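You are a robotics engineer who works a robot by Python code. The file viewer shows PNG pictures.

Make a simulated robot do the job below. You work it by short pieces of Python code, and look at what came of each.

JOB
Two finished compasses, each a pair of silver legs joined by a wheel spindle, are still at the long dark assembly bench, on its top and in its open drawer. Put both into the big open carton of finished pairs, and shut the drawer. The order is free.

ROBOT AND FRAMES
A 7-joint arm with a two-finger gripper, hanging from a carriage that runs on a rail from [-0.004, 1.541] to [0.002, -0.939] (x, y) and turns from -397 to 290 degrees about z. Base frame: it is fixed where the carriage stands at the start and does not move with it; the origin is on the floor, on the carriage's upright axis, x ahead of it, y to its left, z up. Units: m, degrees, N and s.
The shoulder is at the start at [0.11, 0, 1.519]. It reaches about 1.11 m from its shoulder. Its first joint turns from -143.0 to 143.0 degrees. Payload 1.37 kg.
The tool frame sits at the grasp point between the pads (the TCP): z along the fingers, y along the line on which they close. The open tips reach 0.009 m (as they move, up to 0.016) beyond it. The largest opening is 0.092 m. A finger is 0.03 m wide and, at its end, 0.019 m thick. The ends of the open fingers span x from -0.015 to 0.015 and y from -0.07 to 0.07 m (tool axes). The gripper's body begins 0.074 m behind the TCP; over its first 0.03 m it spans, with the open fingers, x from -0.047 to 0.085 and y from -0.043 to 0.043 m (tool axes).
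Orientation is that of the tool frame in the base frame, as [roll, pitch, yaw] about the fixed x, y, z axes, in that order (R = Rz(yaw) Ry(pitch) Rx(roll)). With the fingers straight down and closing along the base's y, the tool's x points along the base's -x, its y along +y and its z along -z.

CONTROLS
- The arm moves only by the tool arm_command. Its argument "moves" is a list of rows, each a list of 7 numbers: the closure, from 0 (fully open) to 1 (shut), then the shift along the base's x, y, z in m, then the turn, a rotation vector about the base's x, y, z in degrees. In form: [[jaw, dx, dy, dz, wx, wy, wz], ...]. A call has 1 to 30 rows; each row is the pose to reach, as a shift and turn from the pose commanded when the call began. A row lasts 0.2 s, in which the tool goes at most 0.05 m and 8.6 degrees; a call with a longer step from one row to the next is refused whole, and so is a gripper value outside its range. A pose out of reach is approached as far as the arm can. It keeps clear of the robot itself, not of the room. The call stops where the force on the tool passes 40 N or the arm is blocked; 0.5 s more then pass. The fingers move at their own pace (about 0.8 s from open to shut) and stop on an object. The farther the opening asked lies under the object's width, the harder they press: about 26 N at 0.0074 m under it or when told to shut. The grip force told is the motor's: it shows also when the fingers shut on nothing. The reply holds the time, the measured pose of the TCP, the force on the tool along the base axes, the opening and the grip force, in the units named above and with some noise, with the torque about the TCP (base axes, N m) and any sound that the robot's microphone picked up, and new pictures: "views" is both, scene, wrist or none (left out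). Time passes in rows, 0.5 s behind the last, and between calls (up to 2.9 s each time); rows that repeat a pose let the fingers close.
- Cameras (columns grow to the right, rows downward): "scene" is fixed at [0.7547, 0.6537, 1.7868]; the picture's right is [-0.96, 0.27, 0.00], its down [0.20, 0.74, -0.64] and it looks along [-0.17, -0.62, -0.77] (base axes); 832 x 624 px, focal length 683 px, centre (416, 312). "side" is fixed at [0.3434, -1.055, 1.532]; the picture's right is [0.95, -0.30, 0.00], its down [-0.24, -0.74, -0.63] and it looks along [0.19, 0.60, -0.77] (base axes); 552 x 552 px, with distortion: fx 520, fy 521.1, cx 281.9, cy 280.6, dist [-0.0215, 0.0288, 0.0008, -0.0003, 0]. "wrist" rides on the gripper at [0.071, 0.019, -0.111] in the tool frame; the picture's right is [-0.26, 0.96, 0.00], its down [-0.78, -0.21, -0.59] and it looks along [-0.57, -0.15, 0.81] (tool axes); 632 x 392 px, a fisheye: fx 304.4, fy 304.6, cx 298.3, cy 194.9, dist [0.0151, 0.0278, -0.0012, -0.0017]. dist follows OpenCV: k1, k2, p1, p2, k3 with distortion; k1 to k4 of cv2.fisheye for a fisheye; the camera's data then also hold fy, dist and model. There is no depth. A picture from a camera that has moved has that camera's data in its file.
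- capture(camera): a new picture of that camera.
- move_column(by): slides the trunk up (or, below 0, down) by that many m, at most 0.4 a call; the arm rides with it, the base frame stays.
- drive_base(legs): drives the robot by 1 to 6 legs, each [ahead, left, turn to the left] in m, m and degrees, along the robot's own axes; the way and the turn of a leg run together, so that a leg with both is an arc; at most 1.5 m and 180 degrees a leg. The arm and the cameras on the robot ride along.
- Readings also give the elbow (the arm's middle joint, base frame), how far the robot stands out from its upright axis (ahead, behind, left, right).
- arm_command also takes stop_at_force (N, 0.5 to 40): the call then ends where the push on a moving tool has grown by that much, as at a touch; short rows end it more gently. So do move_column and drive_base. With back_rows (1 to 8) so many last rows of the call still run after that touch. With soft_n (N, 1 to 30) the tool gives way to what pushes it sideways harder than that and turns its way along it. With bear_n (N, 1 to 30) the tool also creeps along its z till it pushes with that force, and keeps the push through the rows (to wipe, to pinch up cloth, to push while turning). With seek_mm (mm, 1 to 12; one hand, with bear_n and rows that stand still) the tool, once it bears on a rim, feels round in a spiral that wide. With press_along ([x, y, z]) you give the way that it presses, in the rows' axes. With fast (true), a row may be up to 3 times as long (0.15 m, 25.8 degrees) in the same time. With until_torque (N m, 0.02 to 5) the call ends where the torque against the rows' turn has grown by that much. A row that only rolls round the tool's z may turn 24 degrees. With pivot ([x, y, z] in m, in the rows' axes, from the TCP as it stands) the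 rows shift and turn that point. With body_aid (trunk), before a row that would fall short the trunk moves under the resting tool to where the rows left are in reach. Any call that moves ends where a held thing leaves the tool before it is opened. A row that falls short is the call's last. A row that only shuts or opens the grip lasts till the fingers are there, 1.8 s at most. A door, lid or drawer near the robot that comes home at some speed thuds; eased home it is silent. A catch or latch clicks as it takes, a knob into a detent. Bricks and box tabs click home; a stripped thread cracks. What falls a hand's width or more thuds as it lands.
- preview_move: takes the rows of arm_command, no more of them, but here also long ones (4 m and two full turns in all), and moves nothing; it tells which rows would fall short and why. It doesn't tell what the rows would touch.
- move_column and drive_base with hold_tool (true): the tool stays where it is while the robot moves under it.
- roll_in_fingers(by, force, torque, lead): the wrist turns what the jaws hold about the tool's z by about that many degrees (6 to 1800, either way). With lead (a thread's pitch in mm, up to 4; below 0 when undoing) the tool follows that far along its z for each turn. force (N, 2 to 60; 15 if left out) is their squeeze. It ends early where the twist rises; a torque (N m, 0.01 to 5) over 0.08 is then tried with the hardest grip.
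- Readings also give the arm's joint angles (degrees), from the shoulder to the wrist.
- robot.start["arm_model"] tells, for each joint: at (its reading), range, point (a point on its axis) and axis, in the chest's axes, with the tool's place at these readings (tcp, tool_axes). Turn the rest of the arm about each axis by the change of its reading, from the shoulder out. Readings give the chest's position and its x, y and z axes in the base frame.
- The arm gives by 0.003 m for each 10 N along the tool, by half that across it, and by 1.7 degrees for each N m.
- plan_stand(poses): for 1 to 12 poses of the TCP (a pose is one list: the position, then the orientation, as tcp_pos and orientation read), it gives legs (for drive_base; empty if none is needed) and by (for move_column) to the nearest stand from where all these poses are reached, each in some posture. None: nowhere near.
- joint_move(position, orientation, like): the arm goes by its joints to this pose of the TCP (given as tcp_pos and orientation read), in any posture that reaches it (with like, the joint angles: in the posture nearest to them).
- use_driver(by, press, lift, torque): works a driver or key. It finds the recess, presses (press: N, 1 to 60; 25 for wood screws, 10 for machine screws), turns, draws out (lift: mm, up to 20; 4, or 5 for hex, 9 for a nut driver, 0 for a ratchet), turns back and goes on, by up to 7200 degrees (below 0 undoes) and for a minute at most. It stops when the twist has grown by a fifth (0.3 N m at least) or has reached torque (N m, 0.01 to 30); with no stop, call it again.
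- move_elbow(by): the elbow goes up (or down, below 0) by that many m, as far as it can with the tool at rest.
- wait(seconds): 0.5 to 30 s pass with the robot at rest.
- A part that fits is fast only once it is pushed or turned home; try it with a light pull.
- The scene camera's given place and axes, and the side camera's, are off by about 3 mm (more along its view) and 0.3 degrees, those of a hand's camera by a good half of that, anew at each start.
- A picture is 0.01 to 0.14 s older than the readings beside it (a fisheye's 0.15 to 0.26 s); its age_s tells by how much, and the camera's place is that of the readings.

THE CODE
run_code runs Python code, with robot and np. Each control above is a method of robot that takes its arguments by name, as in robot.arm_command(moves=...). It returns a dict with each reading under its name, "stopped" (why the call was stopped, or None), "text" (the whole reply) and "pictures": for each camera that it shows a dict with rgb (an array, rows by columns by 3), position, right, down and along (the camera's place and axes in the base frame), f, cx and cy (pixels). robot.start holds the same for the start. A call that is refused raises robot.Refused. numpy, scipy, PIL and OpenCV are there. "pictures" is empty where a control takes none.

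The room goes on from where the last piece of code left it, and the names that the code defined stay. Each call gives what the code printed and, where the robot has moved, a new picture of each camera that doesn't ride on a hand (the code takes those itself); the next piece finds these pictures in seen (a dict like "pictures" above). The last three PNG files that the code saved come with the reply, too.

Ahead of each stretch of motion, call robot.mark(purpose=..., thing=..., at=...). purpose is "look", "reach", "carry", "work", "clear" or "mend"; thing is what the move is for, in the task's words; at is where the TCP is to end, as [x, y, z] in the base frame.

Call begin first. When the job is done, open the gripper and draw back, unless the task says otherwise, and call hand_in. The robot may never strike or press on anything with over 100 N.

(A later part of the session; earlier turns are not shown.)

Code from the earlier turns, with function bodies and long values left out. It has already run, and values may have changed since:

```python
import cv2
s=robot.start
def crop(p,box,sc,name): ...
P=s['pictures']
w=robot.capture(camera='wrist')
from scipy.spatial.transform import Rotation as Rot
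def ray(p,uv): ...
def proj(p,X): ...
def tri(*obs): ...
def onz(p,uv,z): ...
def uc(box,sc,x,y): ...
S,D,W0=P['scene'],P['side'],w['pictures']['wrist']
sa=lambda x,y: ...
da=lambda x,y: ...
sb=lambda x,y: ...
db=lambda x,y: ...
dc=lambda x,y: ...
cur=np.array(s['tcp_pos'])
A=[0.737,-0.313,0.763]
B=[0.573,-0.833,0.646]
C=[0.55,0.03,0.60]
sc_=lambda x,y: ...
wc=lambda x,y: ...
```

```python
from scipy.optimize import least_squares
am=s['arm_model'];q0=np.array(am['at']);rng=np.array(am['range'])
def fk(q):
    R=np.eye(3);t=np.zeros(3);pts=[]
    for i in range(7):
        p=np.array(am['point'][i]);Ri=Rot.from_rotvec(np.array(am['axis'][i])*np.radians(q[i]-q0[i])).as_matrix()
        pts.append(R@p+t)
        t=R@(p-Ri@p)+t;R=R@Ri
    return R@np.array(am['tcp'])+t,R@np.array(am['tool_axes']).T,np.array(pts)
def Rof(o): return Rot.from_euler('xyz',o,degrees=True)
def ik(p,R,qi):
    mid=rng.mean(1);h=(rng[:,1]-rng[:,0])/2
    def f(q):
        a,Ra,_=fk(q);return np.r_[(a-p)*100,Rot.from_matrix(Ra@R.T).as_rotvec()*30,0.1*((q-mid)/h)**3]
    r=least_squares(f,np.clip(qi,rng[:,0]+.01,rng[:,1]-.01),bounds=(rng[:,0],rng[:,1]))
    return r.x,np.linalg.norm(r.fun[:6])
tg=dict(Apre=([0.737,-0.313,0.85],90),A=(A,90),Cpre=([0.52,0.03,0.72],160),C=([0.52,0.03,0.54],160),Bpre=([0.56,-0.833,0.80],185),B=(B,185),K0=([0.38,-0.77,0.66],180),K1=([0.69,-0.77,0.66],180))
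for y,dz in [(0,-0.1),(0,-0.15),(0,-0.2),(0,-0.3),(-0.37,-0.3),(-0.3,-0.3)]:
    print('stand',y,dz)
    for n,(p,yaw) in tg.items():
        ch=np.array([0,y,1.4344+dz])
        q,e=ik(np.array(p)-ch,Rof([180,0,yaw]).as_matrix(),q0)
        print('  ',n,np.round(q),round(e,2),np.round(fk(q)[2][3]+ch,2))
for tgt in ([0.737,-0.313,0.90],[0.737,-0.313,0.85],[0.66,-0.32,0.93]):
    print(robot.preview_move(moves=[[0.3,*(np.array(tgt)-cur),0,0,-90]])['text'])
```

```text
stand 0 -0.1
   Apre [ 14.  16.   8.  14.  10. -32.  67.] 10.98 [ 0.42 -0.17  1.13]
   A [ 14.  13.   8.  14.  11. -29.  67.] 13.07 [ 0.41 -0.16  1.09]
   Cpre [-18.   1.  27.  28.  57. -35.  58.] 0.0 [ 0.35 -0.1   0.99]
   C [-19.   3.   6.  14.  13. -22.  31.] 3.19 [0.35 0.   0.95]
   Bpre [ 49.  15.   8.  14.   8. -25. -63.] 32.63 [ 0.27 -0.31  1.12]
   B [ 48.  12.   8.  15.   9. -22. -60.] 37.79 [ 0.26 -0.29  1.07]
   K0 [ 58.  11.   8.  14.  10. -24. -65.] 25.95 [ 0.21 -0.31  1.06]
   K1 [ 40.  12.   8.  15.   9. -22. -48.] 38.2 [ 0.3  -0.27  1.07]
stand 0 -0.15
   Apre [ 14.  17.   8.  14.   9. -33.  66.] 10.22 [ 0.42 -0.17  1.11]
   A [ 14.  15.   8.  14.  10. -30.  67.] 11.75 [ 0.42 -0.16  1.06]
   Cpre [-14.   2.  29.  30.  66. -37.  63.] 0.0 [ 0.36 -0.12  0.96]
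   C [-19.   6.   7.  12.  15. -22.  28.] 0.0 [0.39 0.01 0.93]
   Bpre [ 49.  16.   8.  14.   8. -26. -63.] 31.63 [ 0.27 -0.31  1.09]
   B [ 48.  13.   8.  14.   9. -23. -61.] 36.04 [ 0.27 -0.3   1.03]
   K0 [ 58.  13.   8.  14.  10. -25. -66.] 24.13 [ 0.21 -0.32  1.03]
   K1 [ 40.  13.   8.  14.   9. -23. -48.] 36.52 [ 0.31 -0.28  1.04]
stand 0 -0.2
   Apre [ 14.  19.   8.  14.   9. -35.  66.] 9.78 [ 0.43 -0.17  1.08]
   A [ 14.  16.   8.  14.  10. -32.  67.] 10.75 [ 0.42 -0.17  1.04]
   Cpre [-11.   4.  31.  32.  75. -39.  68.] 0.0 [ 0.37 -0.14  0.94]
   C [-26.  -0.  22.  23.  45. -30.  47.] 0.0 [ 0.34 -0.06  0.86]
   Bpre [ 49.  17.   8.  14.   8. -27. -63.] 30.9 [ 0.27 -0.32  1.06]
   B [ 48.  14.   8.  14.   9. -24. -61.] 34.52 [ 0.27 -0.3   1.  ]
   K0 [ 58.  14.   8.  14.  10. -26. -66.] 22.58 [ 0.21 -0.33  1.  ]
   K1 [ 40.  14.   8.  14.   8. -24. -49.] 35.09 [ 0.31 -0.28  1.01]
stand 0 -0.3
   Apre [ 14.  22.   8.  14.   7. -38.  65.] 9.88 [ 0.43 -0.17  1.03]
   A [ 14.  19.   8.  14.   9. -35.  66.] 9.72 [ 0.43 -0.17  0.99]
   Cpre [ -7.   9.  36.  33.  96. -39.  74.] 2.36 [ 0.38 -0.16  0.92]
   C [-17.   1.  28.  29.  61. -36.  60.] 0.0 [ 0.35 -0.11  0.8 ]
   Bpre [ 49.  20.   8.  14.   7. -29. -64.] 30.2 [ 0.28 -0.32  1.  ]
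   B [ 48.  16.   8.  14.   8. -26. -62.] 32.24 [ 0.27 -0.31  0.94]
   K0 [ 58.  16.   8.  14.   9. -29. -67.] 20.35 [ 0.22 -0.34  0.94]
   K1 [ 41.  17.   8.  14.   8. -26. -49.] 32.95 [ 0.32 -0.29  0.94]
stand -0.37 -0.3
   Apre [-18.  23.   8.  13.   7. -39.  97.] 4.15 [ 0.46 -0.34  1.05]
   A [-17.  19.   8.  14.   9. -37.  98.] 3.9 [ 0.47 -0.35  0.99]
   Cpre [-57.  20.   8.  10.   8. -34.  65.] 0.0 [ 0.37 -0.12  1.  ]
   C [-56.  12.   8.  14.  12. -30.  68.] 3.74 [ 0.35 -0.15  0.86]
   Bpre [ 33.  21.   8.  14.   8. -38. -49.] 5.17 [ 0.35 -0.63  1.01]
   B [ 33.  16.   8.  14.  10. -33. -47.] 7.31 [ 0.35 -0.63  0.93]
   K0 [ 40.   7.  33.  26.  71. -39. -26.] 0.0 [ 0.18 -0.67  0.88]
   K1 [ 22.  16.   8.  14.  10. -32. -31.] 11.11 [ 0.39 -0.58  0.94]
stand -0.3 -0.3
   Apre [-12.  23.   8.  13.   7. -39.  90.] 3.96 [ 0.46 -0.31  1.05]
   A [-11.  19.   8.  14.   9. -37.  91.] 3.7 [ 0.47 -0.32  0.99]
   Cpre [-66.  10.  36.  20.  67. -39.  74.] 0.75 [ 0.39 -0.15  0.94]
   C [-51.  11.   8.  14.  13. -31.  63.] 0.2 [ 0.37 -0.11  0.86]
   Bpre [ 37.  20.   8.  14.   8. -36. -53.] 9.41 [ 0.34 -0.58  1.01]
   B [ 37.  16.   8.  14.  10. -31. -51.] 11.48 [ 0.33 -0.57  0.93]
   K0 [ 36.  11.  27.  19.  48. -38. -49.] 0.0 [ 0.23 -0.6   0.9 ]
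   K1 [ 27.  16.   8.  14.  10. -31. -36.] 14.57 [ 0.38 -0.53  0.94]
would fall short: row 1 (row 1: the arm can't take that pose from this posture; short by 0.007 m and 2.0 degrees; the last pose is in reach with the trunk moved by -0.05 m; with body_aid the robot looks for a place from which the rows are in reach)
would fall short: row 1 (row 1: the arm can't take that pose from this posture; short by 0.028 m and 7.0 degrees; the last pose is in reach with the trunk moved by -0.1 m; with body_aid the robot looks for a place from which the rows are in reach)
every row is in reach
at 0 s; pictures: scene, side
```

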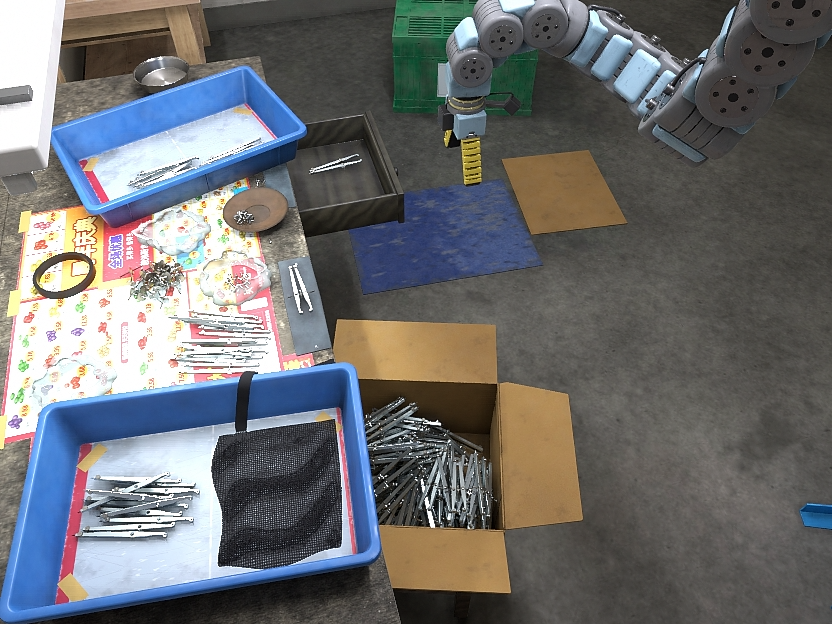

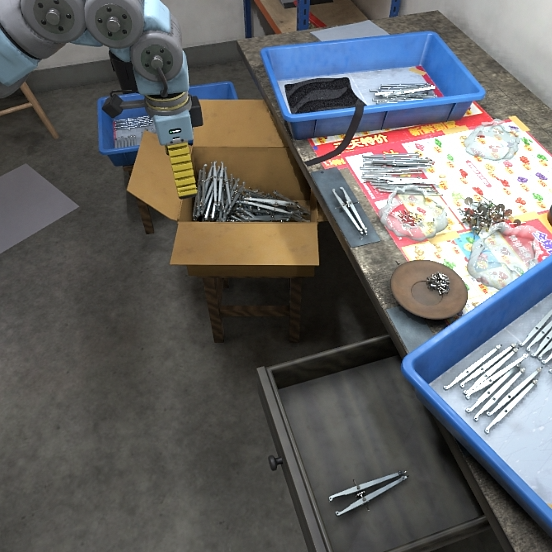

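```python
ax=[np.array(a) for a in am['axis']];ns=[int(round(np.linalg.norm(a))) for a in ax]
# home axes
R=np.eye(3);hax=[]
for i in range(7):
    hax.append(np.round(R.T@ax[i]/ns[i])); R=Rot.from_rotvec(ax[i]*np.radians(q0[i])).as_matrix()@R
Rt0=np.round(R.T@np.array(am['tool_axes']).T);print(hax,Rt0)
def fk2(q,L):
    pre=[0,L[0],L[2],L[4],0.05,L[6],0.0];d=[0,L[1],L[3],L[5],0,L[7],0]
    p=np.array([0.11,0,0.085]);R=np.eye(3);pts=[];allp=[]
    for i in range(7):
        p=p-R[:,2]*pre[i];hp=[]
        Ri=Rot.from_rotvec(hax[i]*np.radians(q[i])).as_matrix()
        for k in range(ns[i]):
            if k:p=p-R[:,2]*d[i]
            hp.append(p);R=R@Ri
        pts.append(np.mean(hp,0));allp+=hp
    return p-R[:,2]*L[8],R@Rt0,np.array(pts),np.array(allp)
def f(L):
    a,_,pts,_=fk2(q0,L);return np.r_[a-am['tcp'],(pts-np.array(am['point']))[[1,2,3,5]].ravel()]
r=least_squares(f,np.ones(9)*0.08);LL=r.x;print(LL,np.abs(r.fun).max())
fk=lambda q:fk2(q,LL)[:3]
for y,dz in [(0,0),(0,-0.15),(0,-0.2),(0,-0.25),(-0.37,-0.2),(-0.37,-0.25),(-0.37,-0.3),(-0.8,-0.2)]:
    print('stand',y,dz)
    for n,(p,yaw) in tg.items():
        ch=np.array([0,y,1.4344+dz])
        q,e=ik(np.array(p)-ch,Rof([180,0,yaw]).as_matrix(),q0)
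        print('  ',n,np.round(q),round(e,2),np.round(fk(q)[2][3]+ch,2))
```

```text
[array([ 0.,  0., -1.]), array([-0., -1.,  0.]), array([-1.,  0., -0.]), array([-0., -1.,  0.]), array([ 0.,  0., -1.]), array([-0., -1.,  0.]), array([ 0., -0., -1.])] [[-1.  0.  0.]
 [ 0.  1. -0.]
 [-0. -0. -1.]]
[ 0.0709  0.1256 -0.0314  0.1219 -0.0135  0.0981  0.0456  0.0636  0.1931] 0.07998244773530572
stand 0 0
   Apre [ 27.  27.   0.  -3.   0. -23.  63.] 1.49 [ 0.45 -0.17  1.22]
   A [ 27.  24.  -0.  -3.  -0. -20.  63.] 4.72 [ 0.43 -0.16  1.18]
   Cpre [-27.  -1.  23.  24.  47. -31.  52.] 0.0 [ 0.24 -0.07  1.05]
   C [-24.  11.   8.   2.  20. -15.  21.] 0.0 [0.31 0.03 1.03]
   Bpre [ 62.  27.  -0.  -3.   0. -16. -67.] 22.3 [ 0.29 -0.33  1.22]
   B [ 61.  24.   0.  -3.   0. -12. -66.] 29.09 [ 0.28 -0.31  1.17]
   K0 [ 71.  23.   0.  -3.   0. -14. -71.] 17.97 [ 0.22 -0.32  1.15]
   K1 [ 53.  24.   0.  -3.   0. -12. -53.] 29.3 [ 0.32 -0.28  1.17]
stand 0 -0.15
   Apre [ -0.  29.  18.   1.   2. -31.  54.] 0.0 [ 0.47 -0.12  1.12]
   A [ 18.  27.   6.   0.   2. -28.  60.] 0.0 [ 0.46 -0.15  1.08]
   Cpre [ -9.   2.  30.  32.  69. -37.  66.] 0.0 [ 0.25 -0.1   0.95]
   C [-30.  -0.  22.  22.  43. -29.  49.] 0.0 [ 0.24 -0.06  0.89]
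   Bpre [ 62.  31.  -0.  -4.  -0. -20. -67.] 18.28 [ 0.3  -0.35  1.13]
   B [ 61.  27.   0.  -3.   0. -16. -66.] 22.94 [ 0.29 -0.33  1.07]
   K0 [ 71.  27.   0.  -3.   0. -19. -71.] 11.62 [ 0.23 -0.35  1.06]
   K1 [ 53.  28.  -0.  -3.  -0. -16. -53.] 23.35 [ 0.34 -0.31  1.08]
stand 0 -0.2
   Apre [ -3.  30.  20.   2.  -1. -33.  52.] 0.0 [ 0.47 -0.11  1.09]
   A [  4.  28.  15.   1.   3. -30.  55.] 0.0 [ 0.47 -0.13  1.05]
   Cpre [ -5.   3.  31.  34.  78. -39.  71.] 0.0 [ 0.27 -0.1   0.92]
   C [-24.  -1.  24.  26.  49. -32.  53.] 0.0 [ 0.24 -0.07  0.86]
   Bpre [ 62.  33.   0.  -4.   0. -21. -67.] 17.43 [ 0.3  -0.36  1.1 ]
   B [ 61.  29.  -0.  -3.  -0. -17. -66.] 21.34 [ 0.3  -0.34  1.04]
   K0 [ 71.  28.   0.  -3.   0. -21. -71.] 10.01 [ 0.24 -0.36  1.03]
   K1 [ 53.  29.   0.  -4.   0. -17. -53.] 21.83 [ 0.34 -0.31  1.04]
stand 0 -0.25
   Apre [ -4.  32.  21.   3.  -3. -35.  51.] 0.0 [ 0.48 -0.11  1.06]
   A [ -1.  29.  19.   2.   1. -32.  53.] 0.0 [ 0.47 -0.11  1.02]
   Cpre [ -3.   6.  35.  35.  91. -39.  76.] 0.0 [ 0.29 -0.11  0.9 ]
   C [-18.  -0.  27.  29.  56. -34.  58.] 0.0 [ 0.24 -0.08  0.82]
   Bpre [ 62.  34.  -0.  -4.   0. -23. -67.] 16.82 [ 0.3  -0.36  1.08]
   B [ 61.  30.   0.  -4.   0. -18. -66.] 19.98 [ 0.3  -0.34  1.01]
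   K0 [ 71.  30.   0.  -3.   0. -22. -71.] 8.67 [ 0.24 -0.37  1.01]
   K1 [ 53.  30.   0.  -4.  -0. -19. -53.] 20.54 [ 0.35 -0.32  1.01]
stand -0.37 -0.2
   Apre [-54.  22.  36.  10.  27. -39.  88.] 0.0 [ 0.41 -0.28  1.03]
   A [-40.  17.  27.  13.  33. -38.  97.] 0.0 [ 0.41 -0.32  0.97]
   Cpre [-71.  11.  27.  20.  48. -38.  80.] 0.0 [ 0.31 -0.22  0.93]
   C [-73.  14.  17.   8.  26. -27.  64.] 0.0 [ 0.29 -0.17  0.89]
   Bpre [  4.  21.  30.   9.  24. -37. -57.] 0.0 [ 0.37 -0.56  1.01]
   B [ 18.  24.  18.   0.  10. -25. -59.] 0.0 [ 0.39 -0.58  0.99]
   K0 [ 38.   4.  28.  26.  59. -37. -26.] 0.0 [ 0.15 -0.56  0.9 ]
   K1 [ 35.  27.  -0.  -3.  -0. -23. -35.] 1.45 [ 0.42 -0.59  1.02]
stand -0.37 -0.25
   Apre [-57.  27.  36.   7.   9. -39.  80.] 0.46 [ 0.42 -0.25  1.03]
   A [-46.  19.  32.  12.  34. -39.  94.] 0.0 [ 0.41 -0.31  0.95]
   Cpre [-78.  11.  34.  19.  61. -39.  82.] 0.0 [ 0.32 -0.22  0.91]
   C [-73.  12.  20.  13.  33. -31.  70.] 0.0 [ 0.29 -0.2   0.85]
   Bpre [ -3.  26.  34.   6.  12. -36. -65.] 0.0 [ 0.4  -0.54  1.01]
   B [  8.  24.  24.   2.  13. -28. -61.] 0.0 [ 0.39 -0.56  0.96]
   K0 [ 42.   6.  30.  28.  67. -39. -22.] 0.0 [ 0.14 -0.58  0.87]
   K1 [ 35.  29.   0.  -3.   0. -25. -35.] 0.04 [ 0.43 -0.59  1.  ]
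stand -0.37 -0.3
   Apre [-59.  32.  36.   6.  -6. -39.  75.] 0.3 [ 0.42 -0.23  1.02]
   A [-56.  23.  36.   9.  22. -39.  85.] 0.16 [ 0.41 -0.27  0.94]
   Cpre [-75.  11.  36.  20.  67. -39.  86.] 2.52 [ 0.33 -0.23  0.87]
   C [-73.  11.  23.  16.  39. -34.  74.] 0.0 [ 0.3  -0.21  0.81]
   Bpre [ -4.  29.  34.   6.   3. -38. -68.] 0.0 [ 0.41 -0.54  0.99]
   B [  3.  24.  28.   4.  14. -31. -62.] 0.0 [ 0.39 -0.55  0.92]
   K0 [ 42.   7.  35.  28.  79. -39. -17.] 0.0 [ 0.14 -0.59  0.85]
   K1 [ 16.  28.  13.   1.   2. -29. -41.] 0.0 [ 0.44 -0.55  0.95]
stand -0.8 -0.2
   Apre [-38.  34.   0.  -3.  -0. -28. 128.] 4.6 [ 0.43 -0.55  1.13]
   A [-38.  31.   0.  -3.   0. -25. 128.] 5.8 [ 0.43 -0.55  1.08]
   Cpre [-64.  30.  -0.  -4.  -0. -20.  84.] 17.19 [ 0.29 -0.44  1.07]
   C [-64.  26.  -0.  -3.  -0. -15.  84.] 22.83 [ 0.27 -0.47  1.  ]
   Bpre [ -0.   8.  36.  32.  91. -39.  38.] 0.9 [ 0.29 -0.93  0.96]
   B [-12.   3.  28.  27.  60. -36.  23.] 0.0 [ 0.27 -0.9   0.89]
   K0 [  0.  -2.  36.  37.  80. -35.  57.] 4.87 [ 0.2  -0.92  0.9 ]
   K1 [-32.  11.  24.  16.  40. -35.  13.] 0.0 [ 0.36 -0.8   0.92]
at 0 s; pictures: none, as the robot has not moved
```

```python
R=np.eye(3)
for i in range(7):
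    print(R.T@ax[i]/ns[i],ns[i]); R=Rot.from_rotvec(ax[i]*np.radians(q0[i])).as_matrix()@R
def tilt(yaw,t):  # fingers tipped toward +x by t
    return Rot.from_euler('y',-t,degrees=True)*Rof([180,0,yaw])
eul=lambda R:list(R.as_euler('xyz',degrees=True))
poses=dict(B=B+[180,0,-175],Bpre=[0.55,-0.82,0.78,180,0,-175],mid=[0.54,-0.4,0.77,180,0,180],Cpre=[0.55,-0.03,0.68,180,0,162],C=[0.55,-0.03,0.53,180,0,162],Apre=[0.737,-0.313,0.83,180,0,90],A=A+[180,0,90],C2=[0.50,0.03,0.53,180,0,75],K0=[0.37,-0.77,0.66]+eul(tilt(180,50)),K1=[0.69,-0.77,0.66]+eul(tilt(180,50)))
r=robot.plan_stand(poses=list(poses.values()));print(r and r['text'])
for n,p in poses.items():
    r=robot.plan_stand(poses=[p]);print(n,r and r['text'].replace('\n',' '))
R0=Rof(s['orientation'])
for y,dz in [(-0.4,-0.2),(-0.45,-0.2),(-0.45,-0.25),(-0.4,-0.25)]:
    print(y,dz)
    for grp in (['Bpre','B','Bpre','mid','Cpre','C'],['Cpre','Apre','A','Apre','C2'],['K0','K1']):
        rows=[[0.4,*(np.array(poses[n][:3])-[0,y,dz]-cur),*np.degrees((Rof(poses[n][3:])*R0.inv()).as_rotvec())] for n in grp]
        print('  ',grp,robot.preview_move(moves=rows)['text'])
```

```text
[ 0.  0. -1.] 1
[-0.0001 -1.      0.    ] 3
[-1.      0.     -0.0002] 2
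[-0. -1.  0.] 4
[ 0.0003  0.     -1.    ] 1
[-0.0001 -1.      0.    ] 3
[ 0.0003 -0.     -1.    ] 1
legs: [[0.0009, -0.3727, 0.0]]
by: -0.2
B legs: [[0.0011, -0.4477, 0.0]] by: -0.3
Bpre legs: [[0.0009, -0.3727, 0.0]] by: -0.2
mid legs: [] by: -0.2
Cpre legs: [] by: -0.1
C legs: [] by: -0.3
Apre legs: [] by: -0.3
A legs: [[0.0002, -0.0727, 0.0]] by: -0.3
C2 legs: [] by: -0.2
K0 legs: [[0.0005, -0.2227, 0.0]] by: -0.3
K1 legs: [[0.0009, -0.3727, 0.0]] by: -0.3
-0.4 -0.2
   ['Bpre', 'B', 'Bpre', 'mid', 'Cpre', 'C'] every row is in reach
   ['Cpre', 'Apre', 'A', 'Apre', 'C2'] every row is in reach
   ['K0', 'K1'] every row is in reach
-0.45 -0.2
   ['Bpre', 'B', 'Bpre', 'mid', 'Cpre', 'C'] every row is in reach
   ['Cpre', 'Apre', 'A', 'Apre', 'C2'] would fall short: row 5 (row 5: the arm can't take that pose from this posture; short by 0.013 m and 0.0 degrees; the last pose is in reach with the trunk moved by -0.05 m; with body_aid the robot looks for a place from which the rows are in reach)
   ['K0', 'K1'] every row is in reach
-0.45 -0.25
   ['Bpre', 'B', 'Bpre', 'mid', 'Cpre', 'C'] would fall short: row 1, 3, 4, 5 (row 1: joint 3, 6 at its end (1 is at the shoulder); short by 0.129 m and 3.0 degrees; another posture of the arm reaches the last pose; with body_aid the robot looks for a place from which the rows are in reach)
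   ['Cpre', 'Apre', 'A', 'Apre', 'C2'] every row is in reach
   ['K0', 'K1'] every row is in reach
-0.4 -0.25
   ['Bpre', 'B', 'Bpre', 'mid', 'Cpre', 'C'] would fall short: row 1, 4, 5, 6 (row 1: joint 3, 6 at its end (1 is at the shoulder); short by 0.141 m and 3.0 degrees; another posture of the arm reaches the last pose; with body_aid the robot looks for a place from which the rows are in reach)
   ['Cpre', 'Apre', 'A', 'Apre', 'C2'] would fall short: row 2, 5 (row 2: joint 3, 6 at its end (1 is at the shoulder); short by 0.186 m and 36.0 degrees; another posture of the arm reaches the last pose; with body_aid the robot looks for a place from which the rows are in reach)
   ['K0', 'K1'] every row is in reach
at 0 s; pictures: scene, side
```

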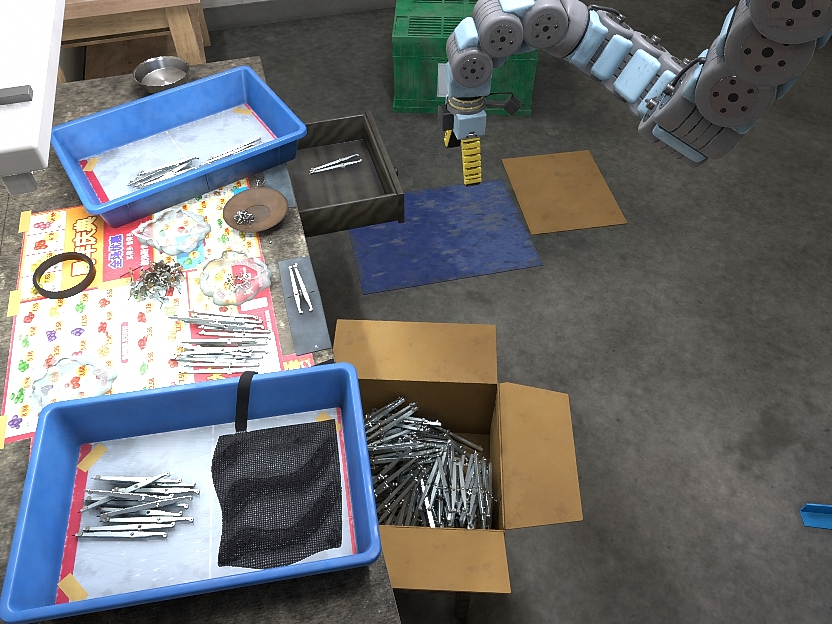

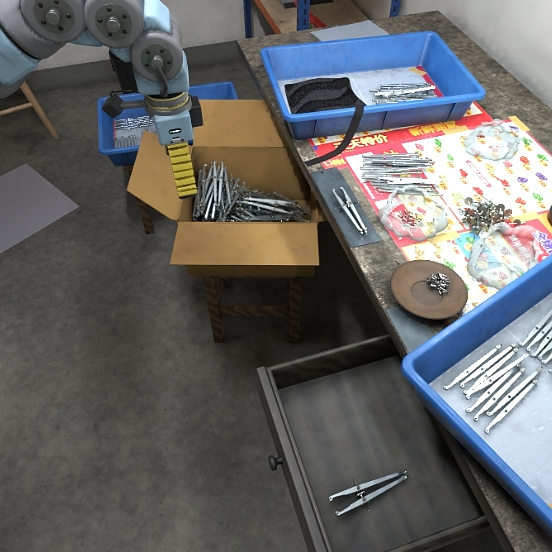

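```python
robot.mark(purpose='reach',thing='compass in the open drawer',at=[0.573,-0.833,0.646])
r=robot.drive_base(legs=[[0.001,-0.39,0]]);print(r['text'])
r=robot.move_column(by=-0.2);print(r['text'])
W1=robot.capture(camera='wrist')['pictures']['wrist'];crop(W1,(0,0,632,392),2,'a.png')
```

```text
time: 2.6
tcp_pos: [0.3897, -0.7314, 0.9754]
orientation: [-180.0, 0.0, 180.0]
ft_force: [-1.0, 0.4, -0.1]
torque: [0.01, 0.01, 0.03]
grip_width: 0.0919
grip_force: 0.2
joint angles: [40.2, 7.2, 35.3, 29.7, 83.8, -39.3, -9.1]
elbow: [0.1697, -0.6952, 1.1928]
trunk travel left (down, up): [-0.35, 0.231]
robot x, y, heading: [0.0007, -0.3886, -0.3]
stands out: [0.45, 0.14, 0.109, 0.409]
chest position: [-0.0005, -0.3921, 1.4331]
chest axes: [[1.0, -0.0016, 0.0], [0.0016, 1.0, -0.0001], [0.0, 0.0001, 1.0]]
time: 5.7
tcp_pos: [0.3909, -0.7315, 0.7748]
orientation: [-180.0, 0.0, 180.0]
ft_force: [0.2, -0.1, 0.9]
torque: [0.0, -0.01, -0.02]
grip_width: 0.0919
grip_force: 0.0
joint angles: [40.2, 7.1, 35.1, 29.7, 83.4, -39.3, -9.2]
elbow: [0.1697, -0.6918, 0.9928]
trunk travel left (down, up): [-0.15, 0.431]
robot x, y, heading: [0.0006, -0.3891, -0.3]
stands out: [0.45, 0.14, 0.109, 0.409]
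chest position: [0.0008, -0.3929, 1.2373]
chest axes: [[1.0, -0.0016, -0.0001], [0.0016, 1.0, 0.0], [0.0001, 0.0, 1.0]]
at 6 s; pictures: scene, side, a.png
```

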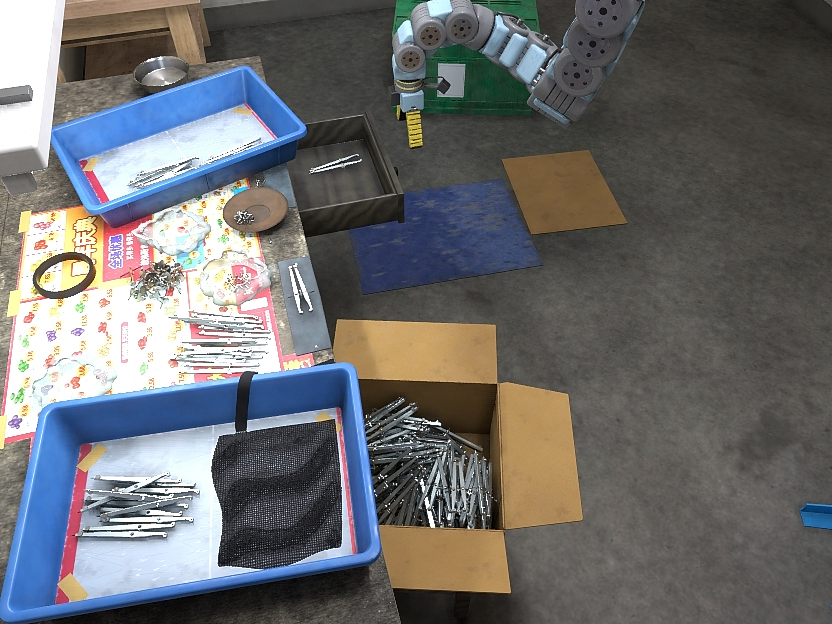

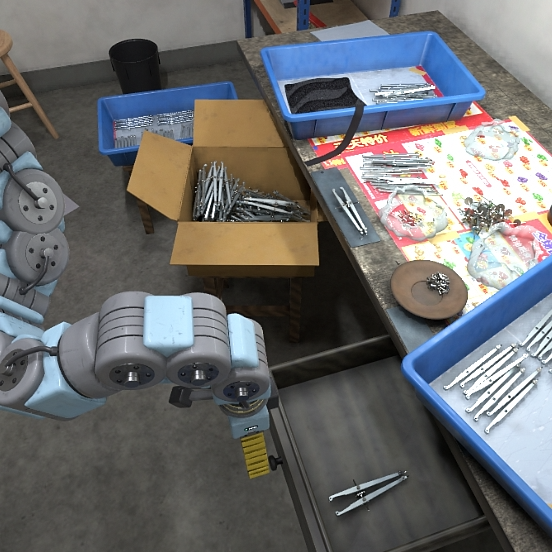

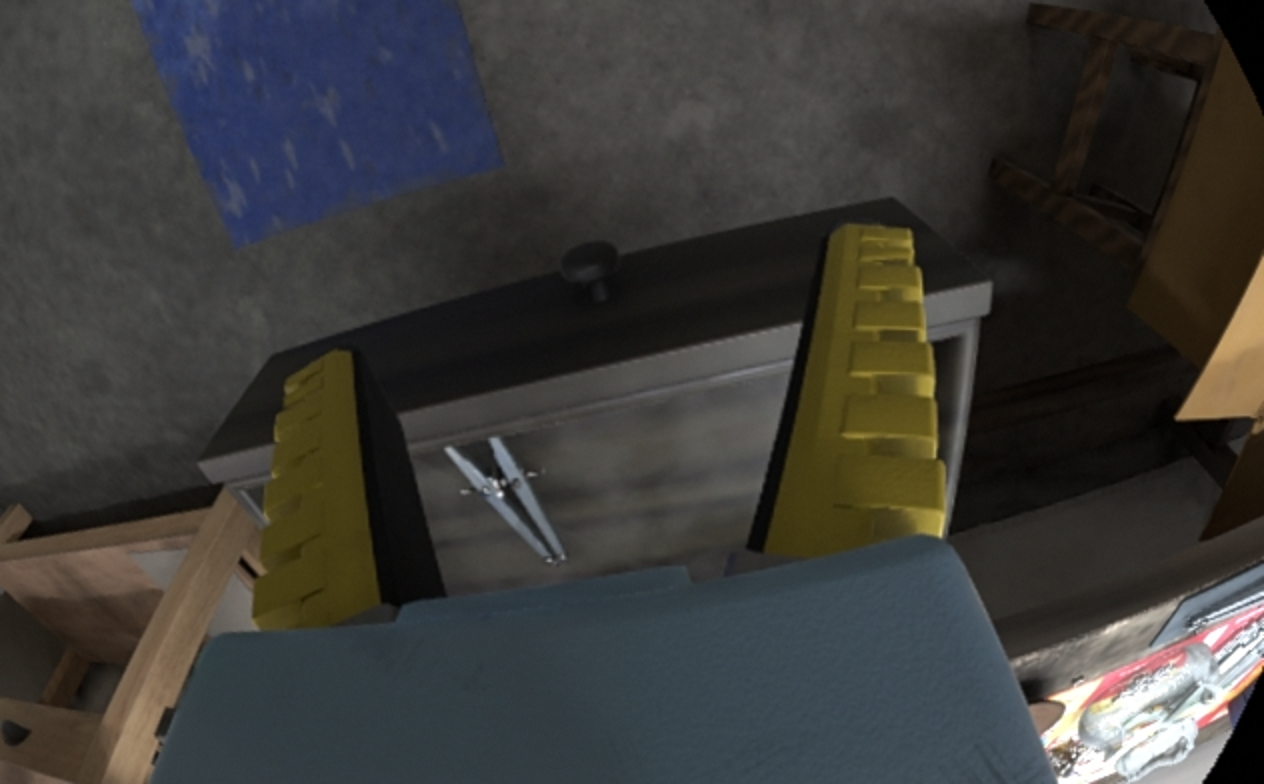

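```python
from scipy.interpolate import BSpline
w1=lambda x,y:(W1,uc((0,0),2,x,y))
print('head',tri(w1(556,560),db(664,578),sb(303,487)),'wheel',tri(w1(501,483),db(485,657)),'sp',tri(w1(543,473),db(454,598)),tri(w1(461,492),db(516,722)))
print('knob',tri(w1(590,262),db(128,531)),'corner',tri(w1(991,283),db(68,153),sb(864,620)),tri(w1(198,463),sb(660,125)),tri(w1(893,198),sb(864,795)))
st=r
def pose(): return np.array(st['tcp_pos']),Rof(st['orientation'])
def jawof(wd): return float(np.clip(1-wd/0.092,0,1))
def path(ctrl,Rend=None,j0=None,j1=None,vmax=0.045,rot=(0,1),jw=(0,1),nmin=3,wmax=8.0):
    p0,R0=pose();c=np.vstack([p0,ctrl]);k=min(2,len(c)-1)
    kn=np.r_[[0]*k,np.linspace(0,1,len(c)-k+1),[1]*k]
    X=BSpline(kn,c,k)(np.linspace(0,1,600));L=np.r_[0,np.cumsum(np.linalg.norm(np.diff(X,axis=0),axis=1))]
    rv=np.zeros(3) if Rend is None else np.degrees((Rend*R0.inv()).as_rotvec())
    if j1 is None:j1=j0
    for n in range(nmin,61):
        v=np.minimum(1,np.minimum(np.arange(n)+0.7,n-np.arange(n)-0.4)/2.5);u=np.cumsum(v)/v.sum()
        pts=np.stack([np.interp(u*L[-1],L,X[:,i]) for i in range(3)],1)
        ur=np.clip((u-rot[0])/(rot[1]-rot[0]),0,1);uj=np.clip((u-jw[0])/(jw[1]-jw[0]),0,1)
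        if np.diff(np.r_[0,u]).max()*L[-1]<=vmax and np.diff(np.r_[0,ur]).max()*np.linalg.norm(rv)<=wmax:break
    return [[float(j0+(j1-j0)*b),*map(float,p-p0),*map(float,rv*a)] for p,a,b in zip(pts,ur,uj)]
def go(rows,**k):
    global st
    st=robot.arm_command(moves=rows,**k);print(st['text']);return st
def wrist(name='a.png',sc=2):
    p=robot.capture(camera='wrist')['pictures']['wrist'];crop(p,(0,0,632,392),sc,name);return p
rows=path([[0.50,-0.795,0.775],[0.572,-0.833,0.76],[0.572,-0.833,0.69]],Rof([180,0,185.2]),0,0.38,jw=(0.1,0.8))
pv=robot.preview_move(moves=rows);print(len(rows),pv['text'])
if 'every row' in pv['text']:
    go(rows);W2=wrist()
```

```text
head (array([ 0.6356, -0.8287,  0.6294]), [0.0064, 0.0046, 0.0042]) wheel (array([ 0.5523, -0.8345,  0.6269]), [0.0024, 0.0024]) sp (array([ 0.5497, -0.8075,  0.6272]), [0.0017, 0.0017]) (array([ 0.5544, -0.8622,  0.626 ]), [0.0024, 0.0024])
knob (array([ 0.423 , -0.7431,  0.6436]), [0.002, 0.002]) corner (array([ 0.44  , -0.5927,  0.7041]), [0.0035, 0.0037, 0.0014]) (array([ 0.4401, -0.9491,  0.7026]), [0.0048, 0.0048]) (array([ 0.4387, -0.594 ,  0.6088]), [0.0018, 0.0018])
9 every row is in reach
time: 7.9
tcp_pos: [0.5733, -0.8332, 0.6895]
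orientation: [-179.8, 0.1, -175.1]
ft_force: [0.0, -0.9, -0.1]
torque: [0.01, -0.01, -0.02]
grip_width: 0.0579
grip_force: 1.8
joint angles: [10.6, 18.2, 22.5, 8.3, 24.4, -32.0, -52.1]
elbow: [0.4195, -0.6677, 0.9743]
joints allow a turn about the tool's z of: [230.0, -120.0]
trunk travel left (down, up): [-0.15, 0.431]
robot x, y, heading: [0.0006, -0.3891, -0.3]
stands out: [0.64, 0.14, 0.1, 0.508]
chest position: [0.0002, -0.392, 1.2333]
chest axes: [[1.0, -0.0016, -0.0001], [0.0016, 1.0, 0.0], [0.0001, 0.0, 1.0]]
at 8 s; pictures: scene, side, a.png
```

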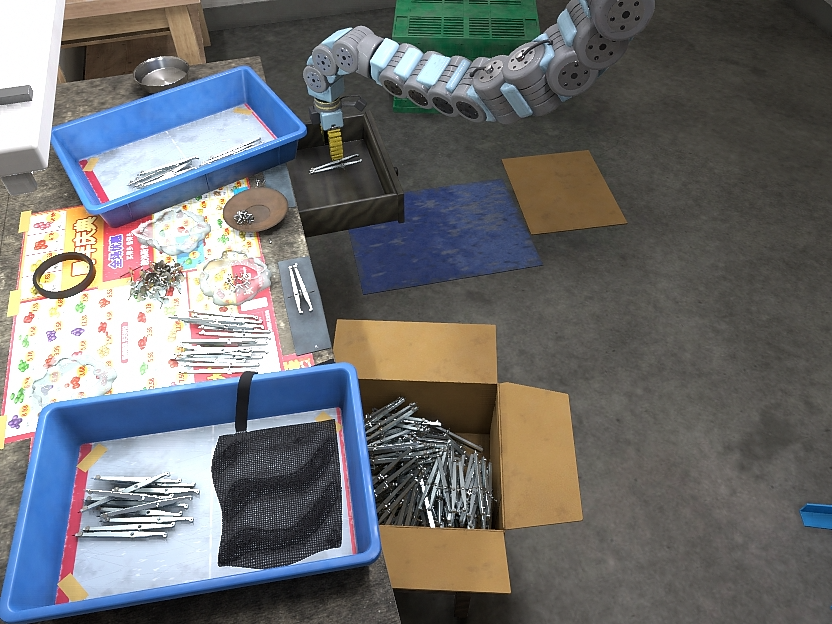

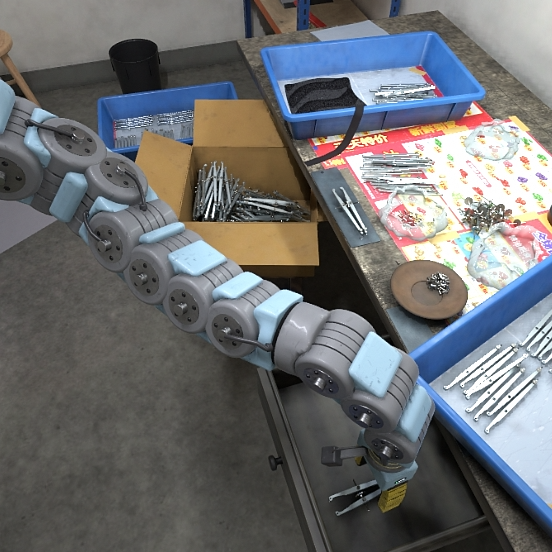

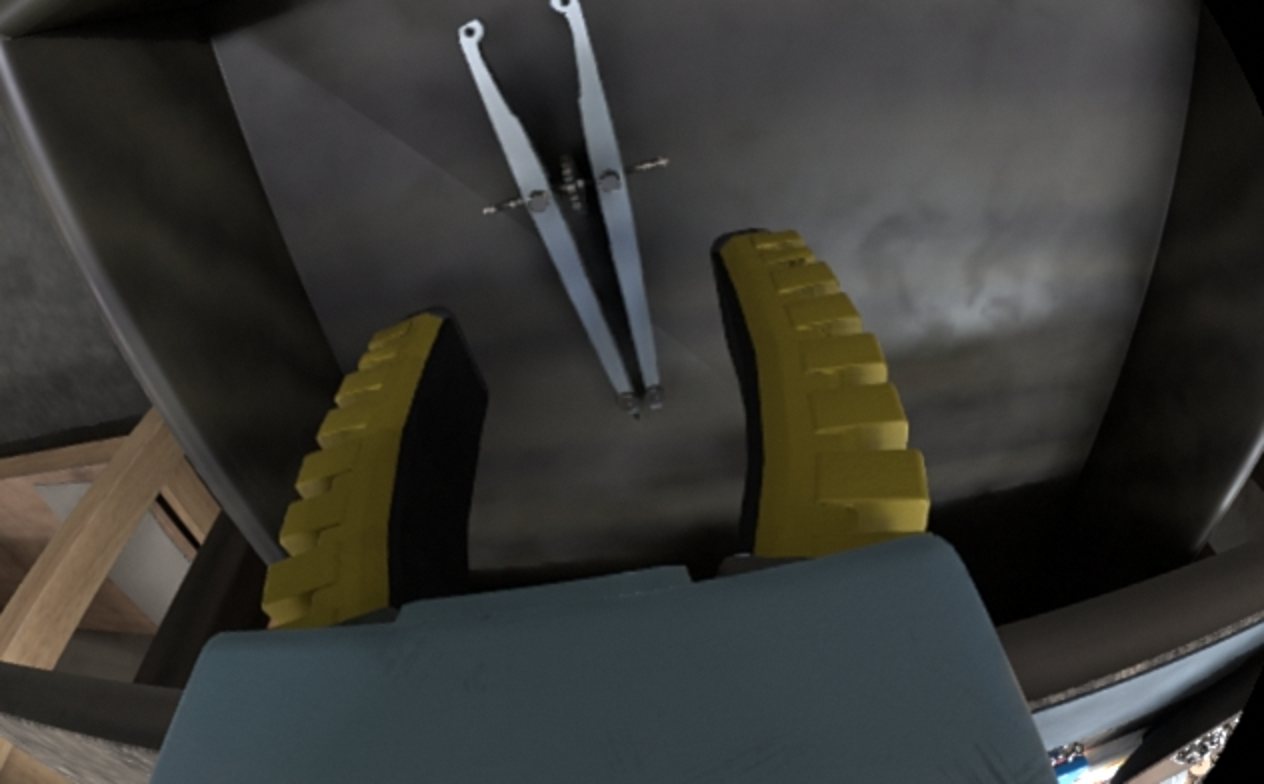

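```python
w2=lambda x,y:(W2,uc((0,0),2,x,y))
print('tip1',tri(w2(562,3),db(363,675),sb(606,421)),tri(w2(562,3),db(363,675)),tri(w2(562,3),sb(606,421)))
print('tip2',tri(w2(470,32),db(390,735),sb(587,388)),tri(w2(470,32),db(390,735)),tri(w2(470,32),sb(587,388)))
print('n1',tri(w2(610,181),db(474,630),sb(497,452)),tri(w2(610,181),w1(517,480)))
print('n2',tri(w2(538,201),db(497,679),sb(482,422)),tri(w2(538,201),w1(486,488)))
print('sp',tri(w2(668,160),w1(543,473)),tri(w2(484,211),w1(461,492)))
print('head',tri(w2(642,408),w1(556,560)),tri(w2(642,408),db(660,579),sb(305,486)))
print('floor corner',tri(w2(213,37),sb(620,296)))
for z in (0.615,0.62,0.625,0.63): print(z,onz(*w2(213,37),z),onz(*w2(335,370),z),onz(*w2(1195,50),z),onz(*w2(1085,470),z))
for z in (0.63,0.635,0.64): print(z,onz(*w2(574,191),z),onz(*w2(642,400),z),onz(*w2(516,17),z))
crop(W2,(200,0,420,230),4,'a.png');crop(seen['side'],(310,430,440,530),7,'b.png');crop(seen['scene'],(290,90,380,190),8,'c.png')
```

```text
tip1 (array([ 0.4988, -0.8286,  0.6431]), [0.0009, 0.0009, 0.0013]) (array([ 0.499 , -0.8292,  0.647 ]), [0.0001, 0.0001]) (array([ 0.4983, -0.8294,  0.642 ]), [0.0008, 0.0008])
tip2 (array([ 0.5012, -0.853 ,  0.6434]), [0.0004, 0.0005, 0.0004]) (array([ 0.5015, -0.853 ,  0.642 ]), [0.0003, 0.0003]) (array([ 0.5011, -0.8524,  0.644 ]), [0.0001, 0.0001])
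n1 (array([ 0.5491, -0.8252,  0.6389]), [0.0018, 0.0022, 0.0008]) (array([ 0.552 , -0.8266,  0.6245]), [0.0001, 0.0001])
n2 (array([ 0.5508, -0.8461,  0.64  ]), [0.0015, 0.0015, 0.0]) (array([ 0.5548, -0.8485,  0.6232]), [0.0005, 0.0005])
sp (array([ 0.5478, -0.8089,  0.6271]), [0.0005, 0.0005]) (array([ 0.5546, -0.8655,  0.623 ]), [0.0005, 0.0005])
head (array([ 0.6406, -0.8301,  0.618 ]), [0.0011, 0.0011]) (array([ 0.6342, -0.8287,  0.6332]), [0.0035, 0.0028, 0.0015])
floor corner (array([ 0.4752, -0.9224,  0.6397]), [0.0049, 0.0049])
0.615 [ 0.4769 -0.9389  0.615 ] [ 0.6051 -0.9433  0.615 ] [ 0.5191 -0.6018  0.615 ] [ 0.7307 -0.5976  0.615 ]
0.62 [ 0.4775 -0.9357  0.62  ] [ 0.6023 -0.9399  0.62  ] [ 0.5186 -0.6078  0.62  ] [ 0.7244 -0.6037  0.62  ]
0.625 [ 0.4781 -0.9325  0.625 ] [ 0.5994 -0.9366  0.625 ] [ 0.5181 -0.6138  0.625 ] [ 0.7182 -0.6098  0.625 ]
0.63 [ 0.4788 -0.9293  0.63  ] [ 0.5966 -0.9333  0.63  ] [ 0.5176 -0.6197  0.63  ] [ 0.7119 -0.6159  0.63  ]
0.63 [ 0.5514 -0.8371  0.63  ] [ 0.6287 -0.8284  0.63  ] [ 0.5002 -0.8426  0.63  ]
0.635 [ 0.5499 -0.8366  0.635 ] [ 0.6249 -0.8282  0.635 ] [ 0.5002 -0.8419  0.635 ]
0.64 [ 0.5484 -0.8362  0.64  ] [ 0.6211 -0.828   0.64  ] [ 0.5002 -0.8413  0.64  ]
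at 8 s; pictures: a.png, b.png, c.png
```

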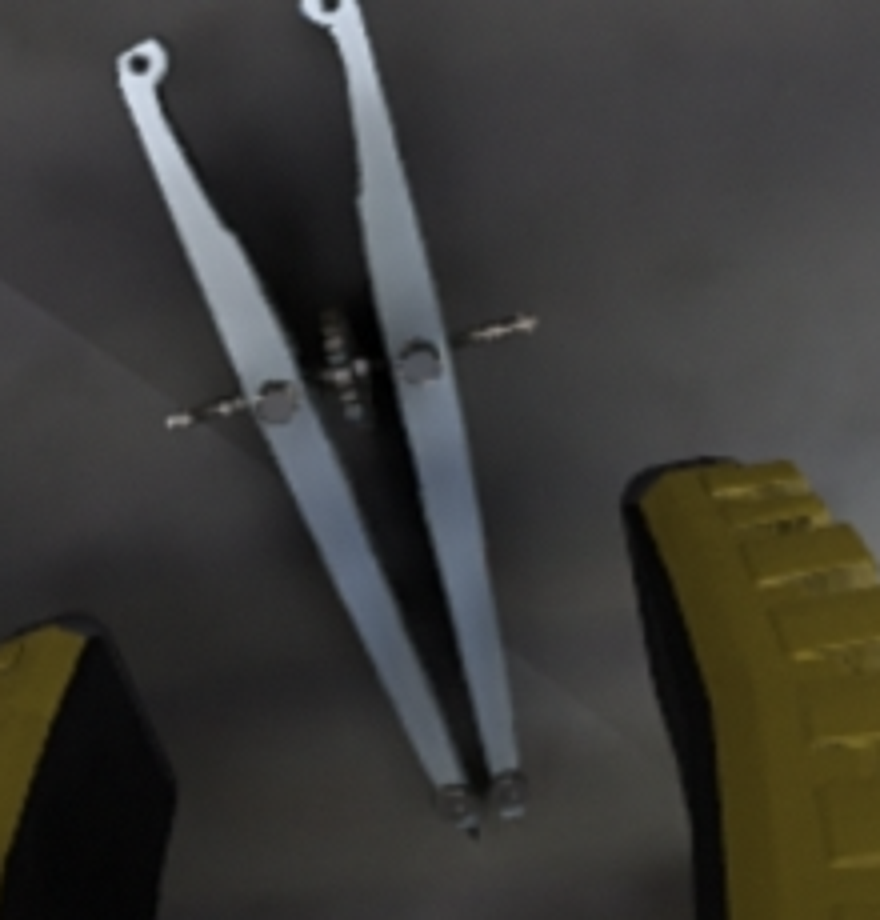

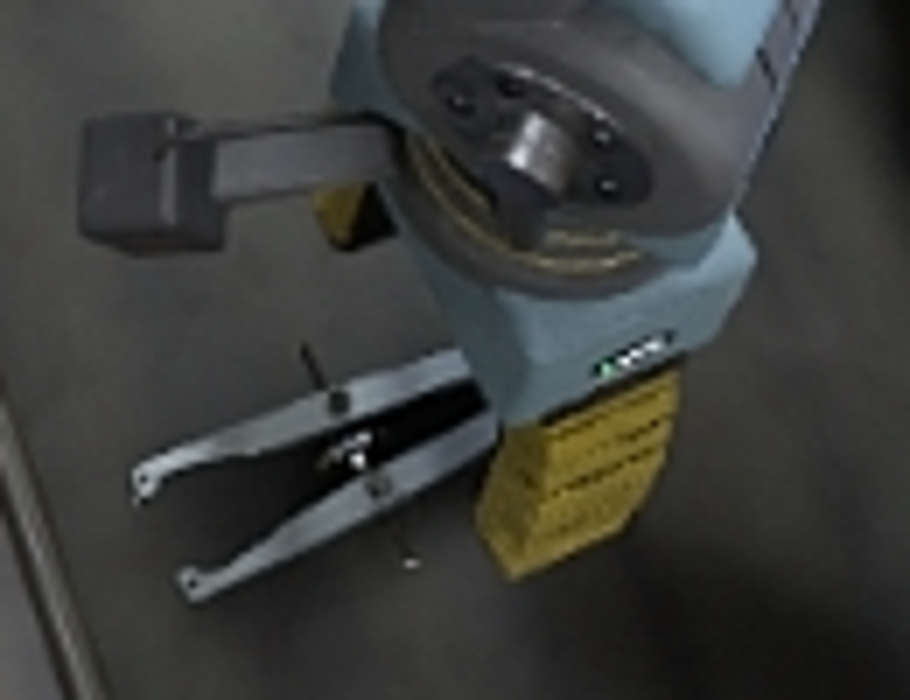

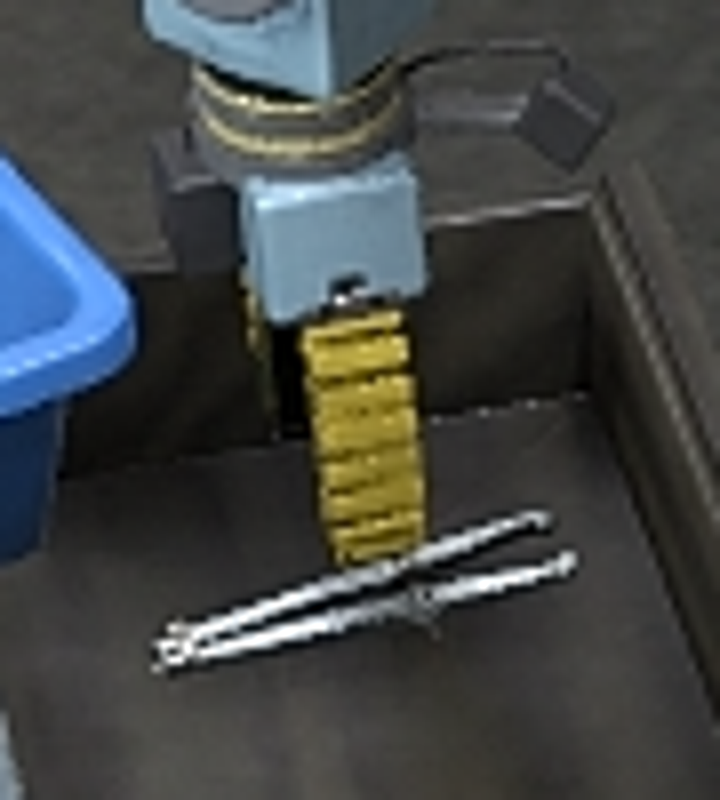

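```python
obs=dict(
 A_tip1=[sa(407,519),da(268,280)],A_tip2=[sa(327,537),da(333,264)],A_head1=[sa(285,160),da(492,615)],A_head2=[sa(240,178),da(527,607)],
 A_sp1=[sa(436,371),da(285,427)],A_sp2=[sa(222,421),da(470,380)],
 mat1=[sa(146,135),da(643,686)],mat2=[sa(396,92),da(415,740),(W0,(313.5,260))],mat3=[sa(567,820),da(88,146)],mat4=[sa(295,884),da(292,97)],
 B_tip1=[sb(606,421),db(363,675),w2(562,3)],B_tip2=[sb(587,388),db(390,735),w2(470,32)],B_n1=[sb(497,452),db(474,630),w2(610,181),w1(517,480)],B_n2=[sb(482,422),db(497,679),w2(538,201),w1(486,488)],
 B_sp1=[w2(668,160),w1(543,473),db(454,598)],B_sp2=[w2(484,211),w1(461,492),db(516,722)],B_head=[w2(642,408),w1(556,560),db(660,579),sb(305,486)],
 fTL=[sb(864,620),db(68,153),w1(991,283)],fTR=[w1(198,463),sb(660,125),(W0,(25,194))],fBL=[w1(893,198),sb(864,795),(W0,(168,123))],
 cart_fl1=[(S,(336,319.5)),dc(836,742),wc(19,665),w1(1176,418)],cart_fl2=[(S,(495.5,324.5)),dc(240,738)],cart_c1=[wc(428,35),dc(273,567),sc_(588,293)],cart_c2=[wc(872,181),dc(330,267),sc_(608,806)],cart_f3=[sc_(835,329),dc(68,440)],cart_f4=[sc_(886,771),dc(135,205)])
def adj(p,d):
    Rc=np.stack([p['right'],p['down'],p['along']],1);q=dict(p);Rn=Rc@Rot.from_rotvec(np.radians(d[3:6])).as_matrix()
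    q['position']=p['position']+Rc@d[:3]/1000;q['right'],q['down'],q['along']=Rn.T;return q
def ba(obs):
    names=list(obs);X0=np.array([tri(*obs[n])[0] for n in names])
    ws=[]
    for o in obs.values():
        for p,_ in o:
            if p.get('model')=='fisheye' and not any(p is x for x in ws):ws.append(p)
    nc=18+6*len(ws)
    sig=np.r_[[3,3,6,.3,.3,.3]*2,[1.7,1.7,3,.17,.17,.17],[.7,.7,.7,.1,.1,.1]*len(ws)]
    def f(x):
        c={id(S):adj(S,x[:6]),id(D):adj(D,x[6:12])}
        for i,p in enumerate(ws):c[id(p)]=adj(p,x[12:18]+x[18+6*i:24+6*i])
        X=x[nc:].reshape(-1,3)/1000;r=[x[:nc]/sig]
        for n,Xi in zip(names,X):
            for p,uv in obs[n]:r.append((proj(c[id(p)],Xi)[0]-uv)/(0.8 if p.get('model')=='fisheye' else 0.6))
        return np.concatenate(r)
    r=least_squares(f,np.r_[np.zeros(nc),X0.ravel()*1000],loss='soft_l1')
    print('rms',np.sqrt(np.mean(r.fun**2)),r.x[:18].reshape(3,6))
    return dict(zip(names,r.x[nc:].reshape(-1,3)/1000)),r.x[:18].reshape(3,6)
X,dl=ba(obs)
for n,v in X.items():print(n,v)
S2,D2=adj(S,dl[0]),adj(D,dl[1]);W2a=adj(W2,dl[2])
for z in (0.615,0.62,0.625):print(z,onz(W2a,w2(335,370)[1],z),onz(S2,sb(620,296)[1],z),onz(W2a,w2(1195,50)[1],z),onz(D2,db(155,238)[1],z))
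```

```text
rms 0.4243257778833386 [[-0.3328  0.1297 -0.0305 -0.2203  0.0258 -0.2574]
 [-0.6233  1.1895 -3.7139 -0.1176 -0.0757 -0.0577]
 [ 0.5545  0.18    0.1896 -0.1118 -0.1265  0.0066]]
A_tip1 [ 0.723  -0.2364  0.7544]
A_tip2 [ 0.7429 -0.2357  0.7545]
A_head1 [ 0.7335 -0.372   0.7485]
A_head2 [ 0.7452 -0.3703  0.7464]
A_sp1 [ 0.7078 -0.2883  0.7485]
A_sp2 [ 0.7631 -0.286   0.7485]
mat1 [ 0.7668 -0.3998  0.739 ]
mat2 [ 0.7011 -0.3983  0.7384]
mat3 [ 0.7015 -0.1473  0.7381]
mat4 [ 0.7673 -0.145   0.7388]
B_tip1 [ 0.4993 -0.8296  0.6321]
B_tip2 [ 0.5015 -0.8546  0.6316]
B_n1 [ 0.5509 -0.8261  0.6284]
B_n2 [ 0.5529 -0.8475  0.6287]
B_sp1 [ 0.5475 -0.8092  0.6291]
B_sp2 [ 0.5536 -0.8646  0.6266]
B_head [ 0.6371 -0.8291  0.6239]
fTL [ 0.4411 -0.5914  0.6984]
fTR [ 0.4428 -0.9521  0.6957]
fBL [ 0.4414 -0.5921  0.6036]
cart_fl1 [ 0.6671 -0.3202  0.6066]
cart_fl2 [ 0.3313 -0.2122  0.6082]
cart_c1 [ 0.3769 -0.0681  0.6008]
cart_c2 [0.4727 0.2301 0.5996]
cart_f3 [0.27   0.0252 0.6571]
cart_f4 [0.3473 0.2689 0.6539]
0.615 [ 0.6058 -0.9435  0.615 ] [ 0.4689 -0.9418  0.615 ] [ 0.52   -0.6023  0.615 ] [ 0.4785 -0.6025  0.615 ]
0.62 [ 0.603  -0.9402  0.62  ] [ 0.4701 -0.935   0.62  ] [ 0.5195 -0.6082  0.62  ] [ 0.4778 -0.605   0.62  ]
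0.625 [ 0.6001 -0.9368  0.625 ] [ 0.4713 -0.9282  0.625 ] [ 0.519  -0.6142  0.625 ] [ 0.477  -0.6074  0.625 ]
at 8 s; pictures: none, as the robot has not moved
```

```python
robot.mark(purpose='reach',thing='compass in the open drawer',at=[0.572,-0.835,0.634])
p0,R0=pose();rv=np.degrees((Rof([180,0,185.7])*R0.inv()).as_rotvec())
zs=[0.675,0.66,0.648,0.642]+list(np.arange(0.640,0.6295,-0.0015))
rows=[]
for i,z in enumerate(zs):
    a=min(1,(i+1)/3)
    rows.append([0.38+0.12*a,(0.572-p0[0])*a,(-0.835-p0[1])*a,z-p0[2],*(rv*a)])
go(rows,stop_at_force=3);W3=wrist()
```

```text
time: 11.3
tcp_pos: [0.5702, -0.8365, 0.6371]
orientation: [-179.9, -0.1, -174.1]
ft_force: [0.0, 0.5, -0.1]
torque: [-0.02, -0.02, 0.0]
grip_width: 0.0467
grip_force: 2.4
joint angles: [15.1, 19.7, 18.3, 4.6, 17.9, -27.7, -55.9]
elbow: [0.4303, -0.6724, 0.9649]
joints allow a turn about the tool's z of: [230.0, -120.0]
trunk travel left (down, up): [-0.15, 0.431]
robot x, y, heading: [0.0006, -0.3891, -0.3]
stands out: [0.638, 0.14, 0.1, 0.509]
chest position: [0.0002, -0.392, 1.2333]
chest axes: [[1.0, -0.0016, 0.0], [0.0016, 1.0, 0.0], [0.0, 0.0, 1.0]]
stopped in row 9: the force on the tool changed by as much as was asked; the commanded pose now lies on the row's line, as far along as the tool got
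at 11 s; pictures: scene, side, a.png
```

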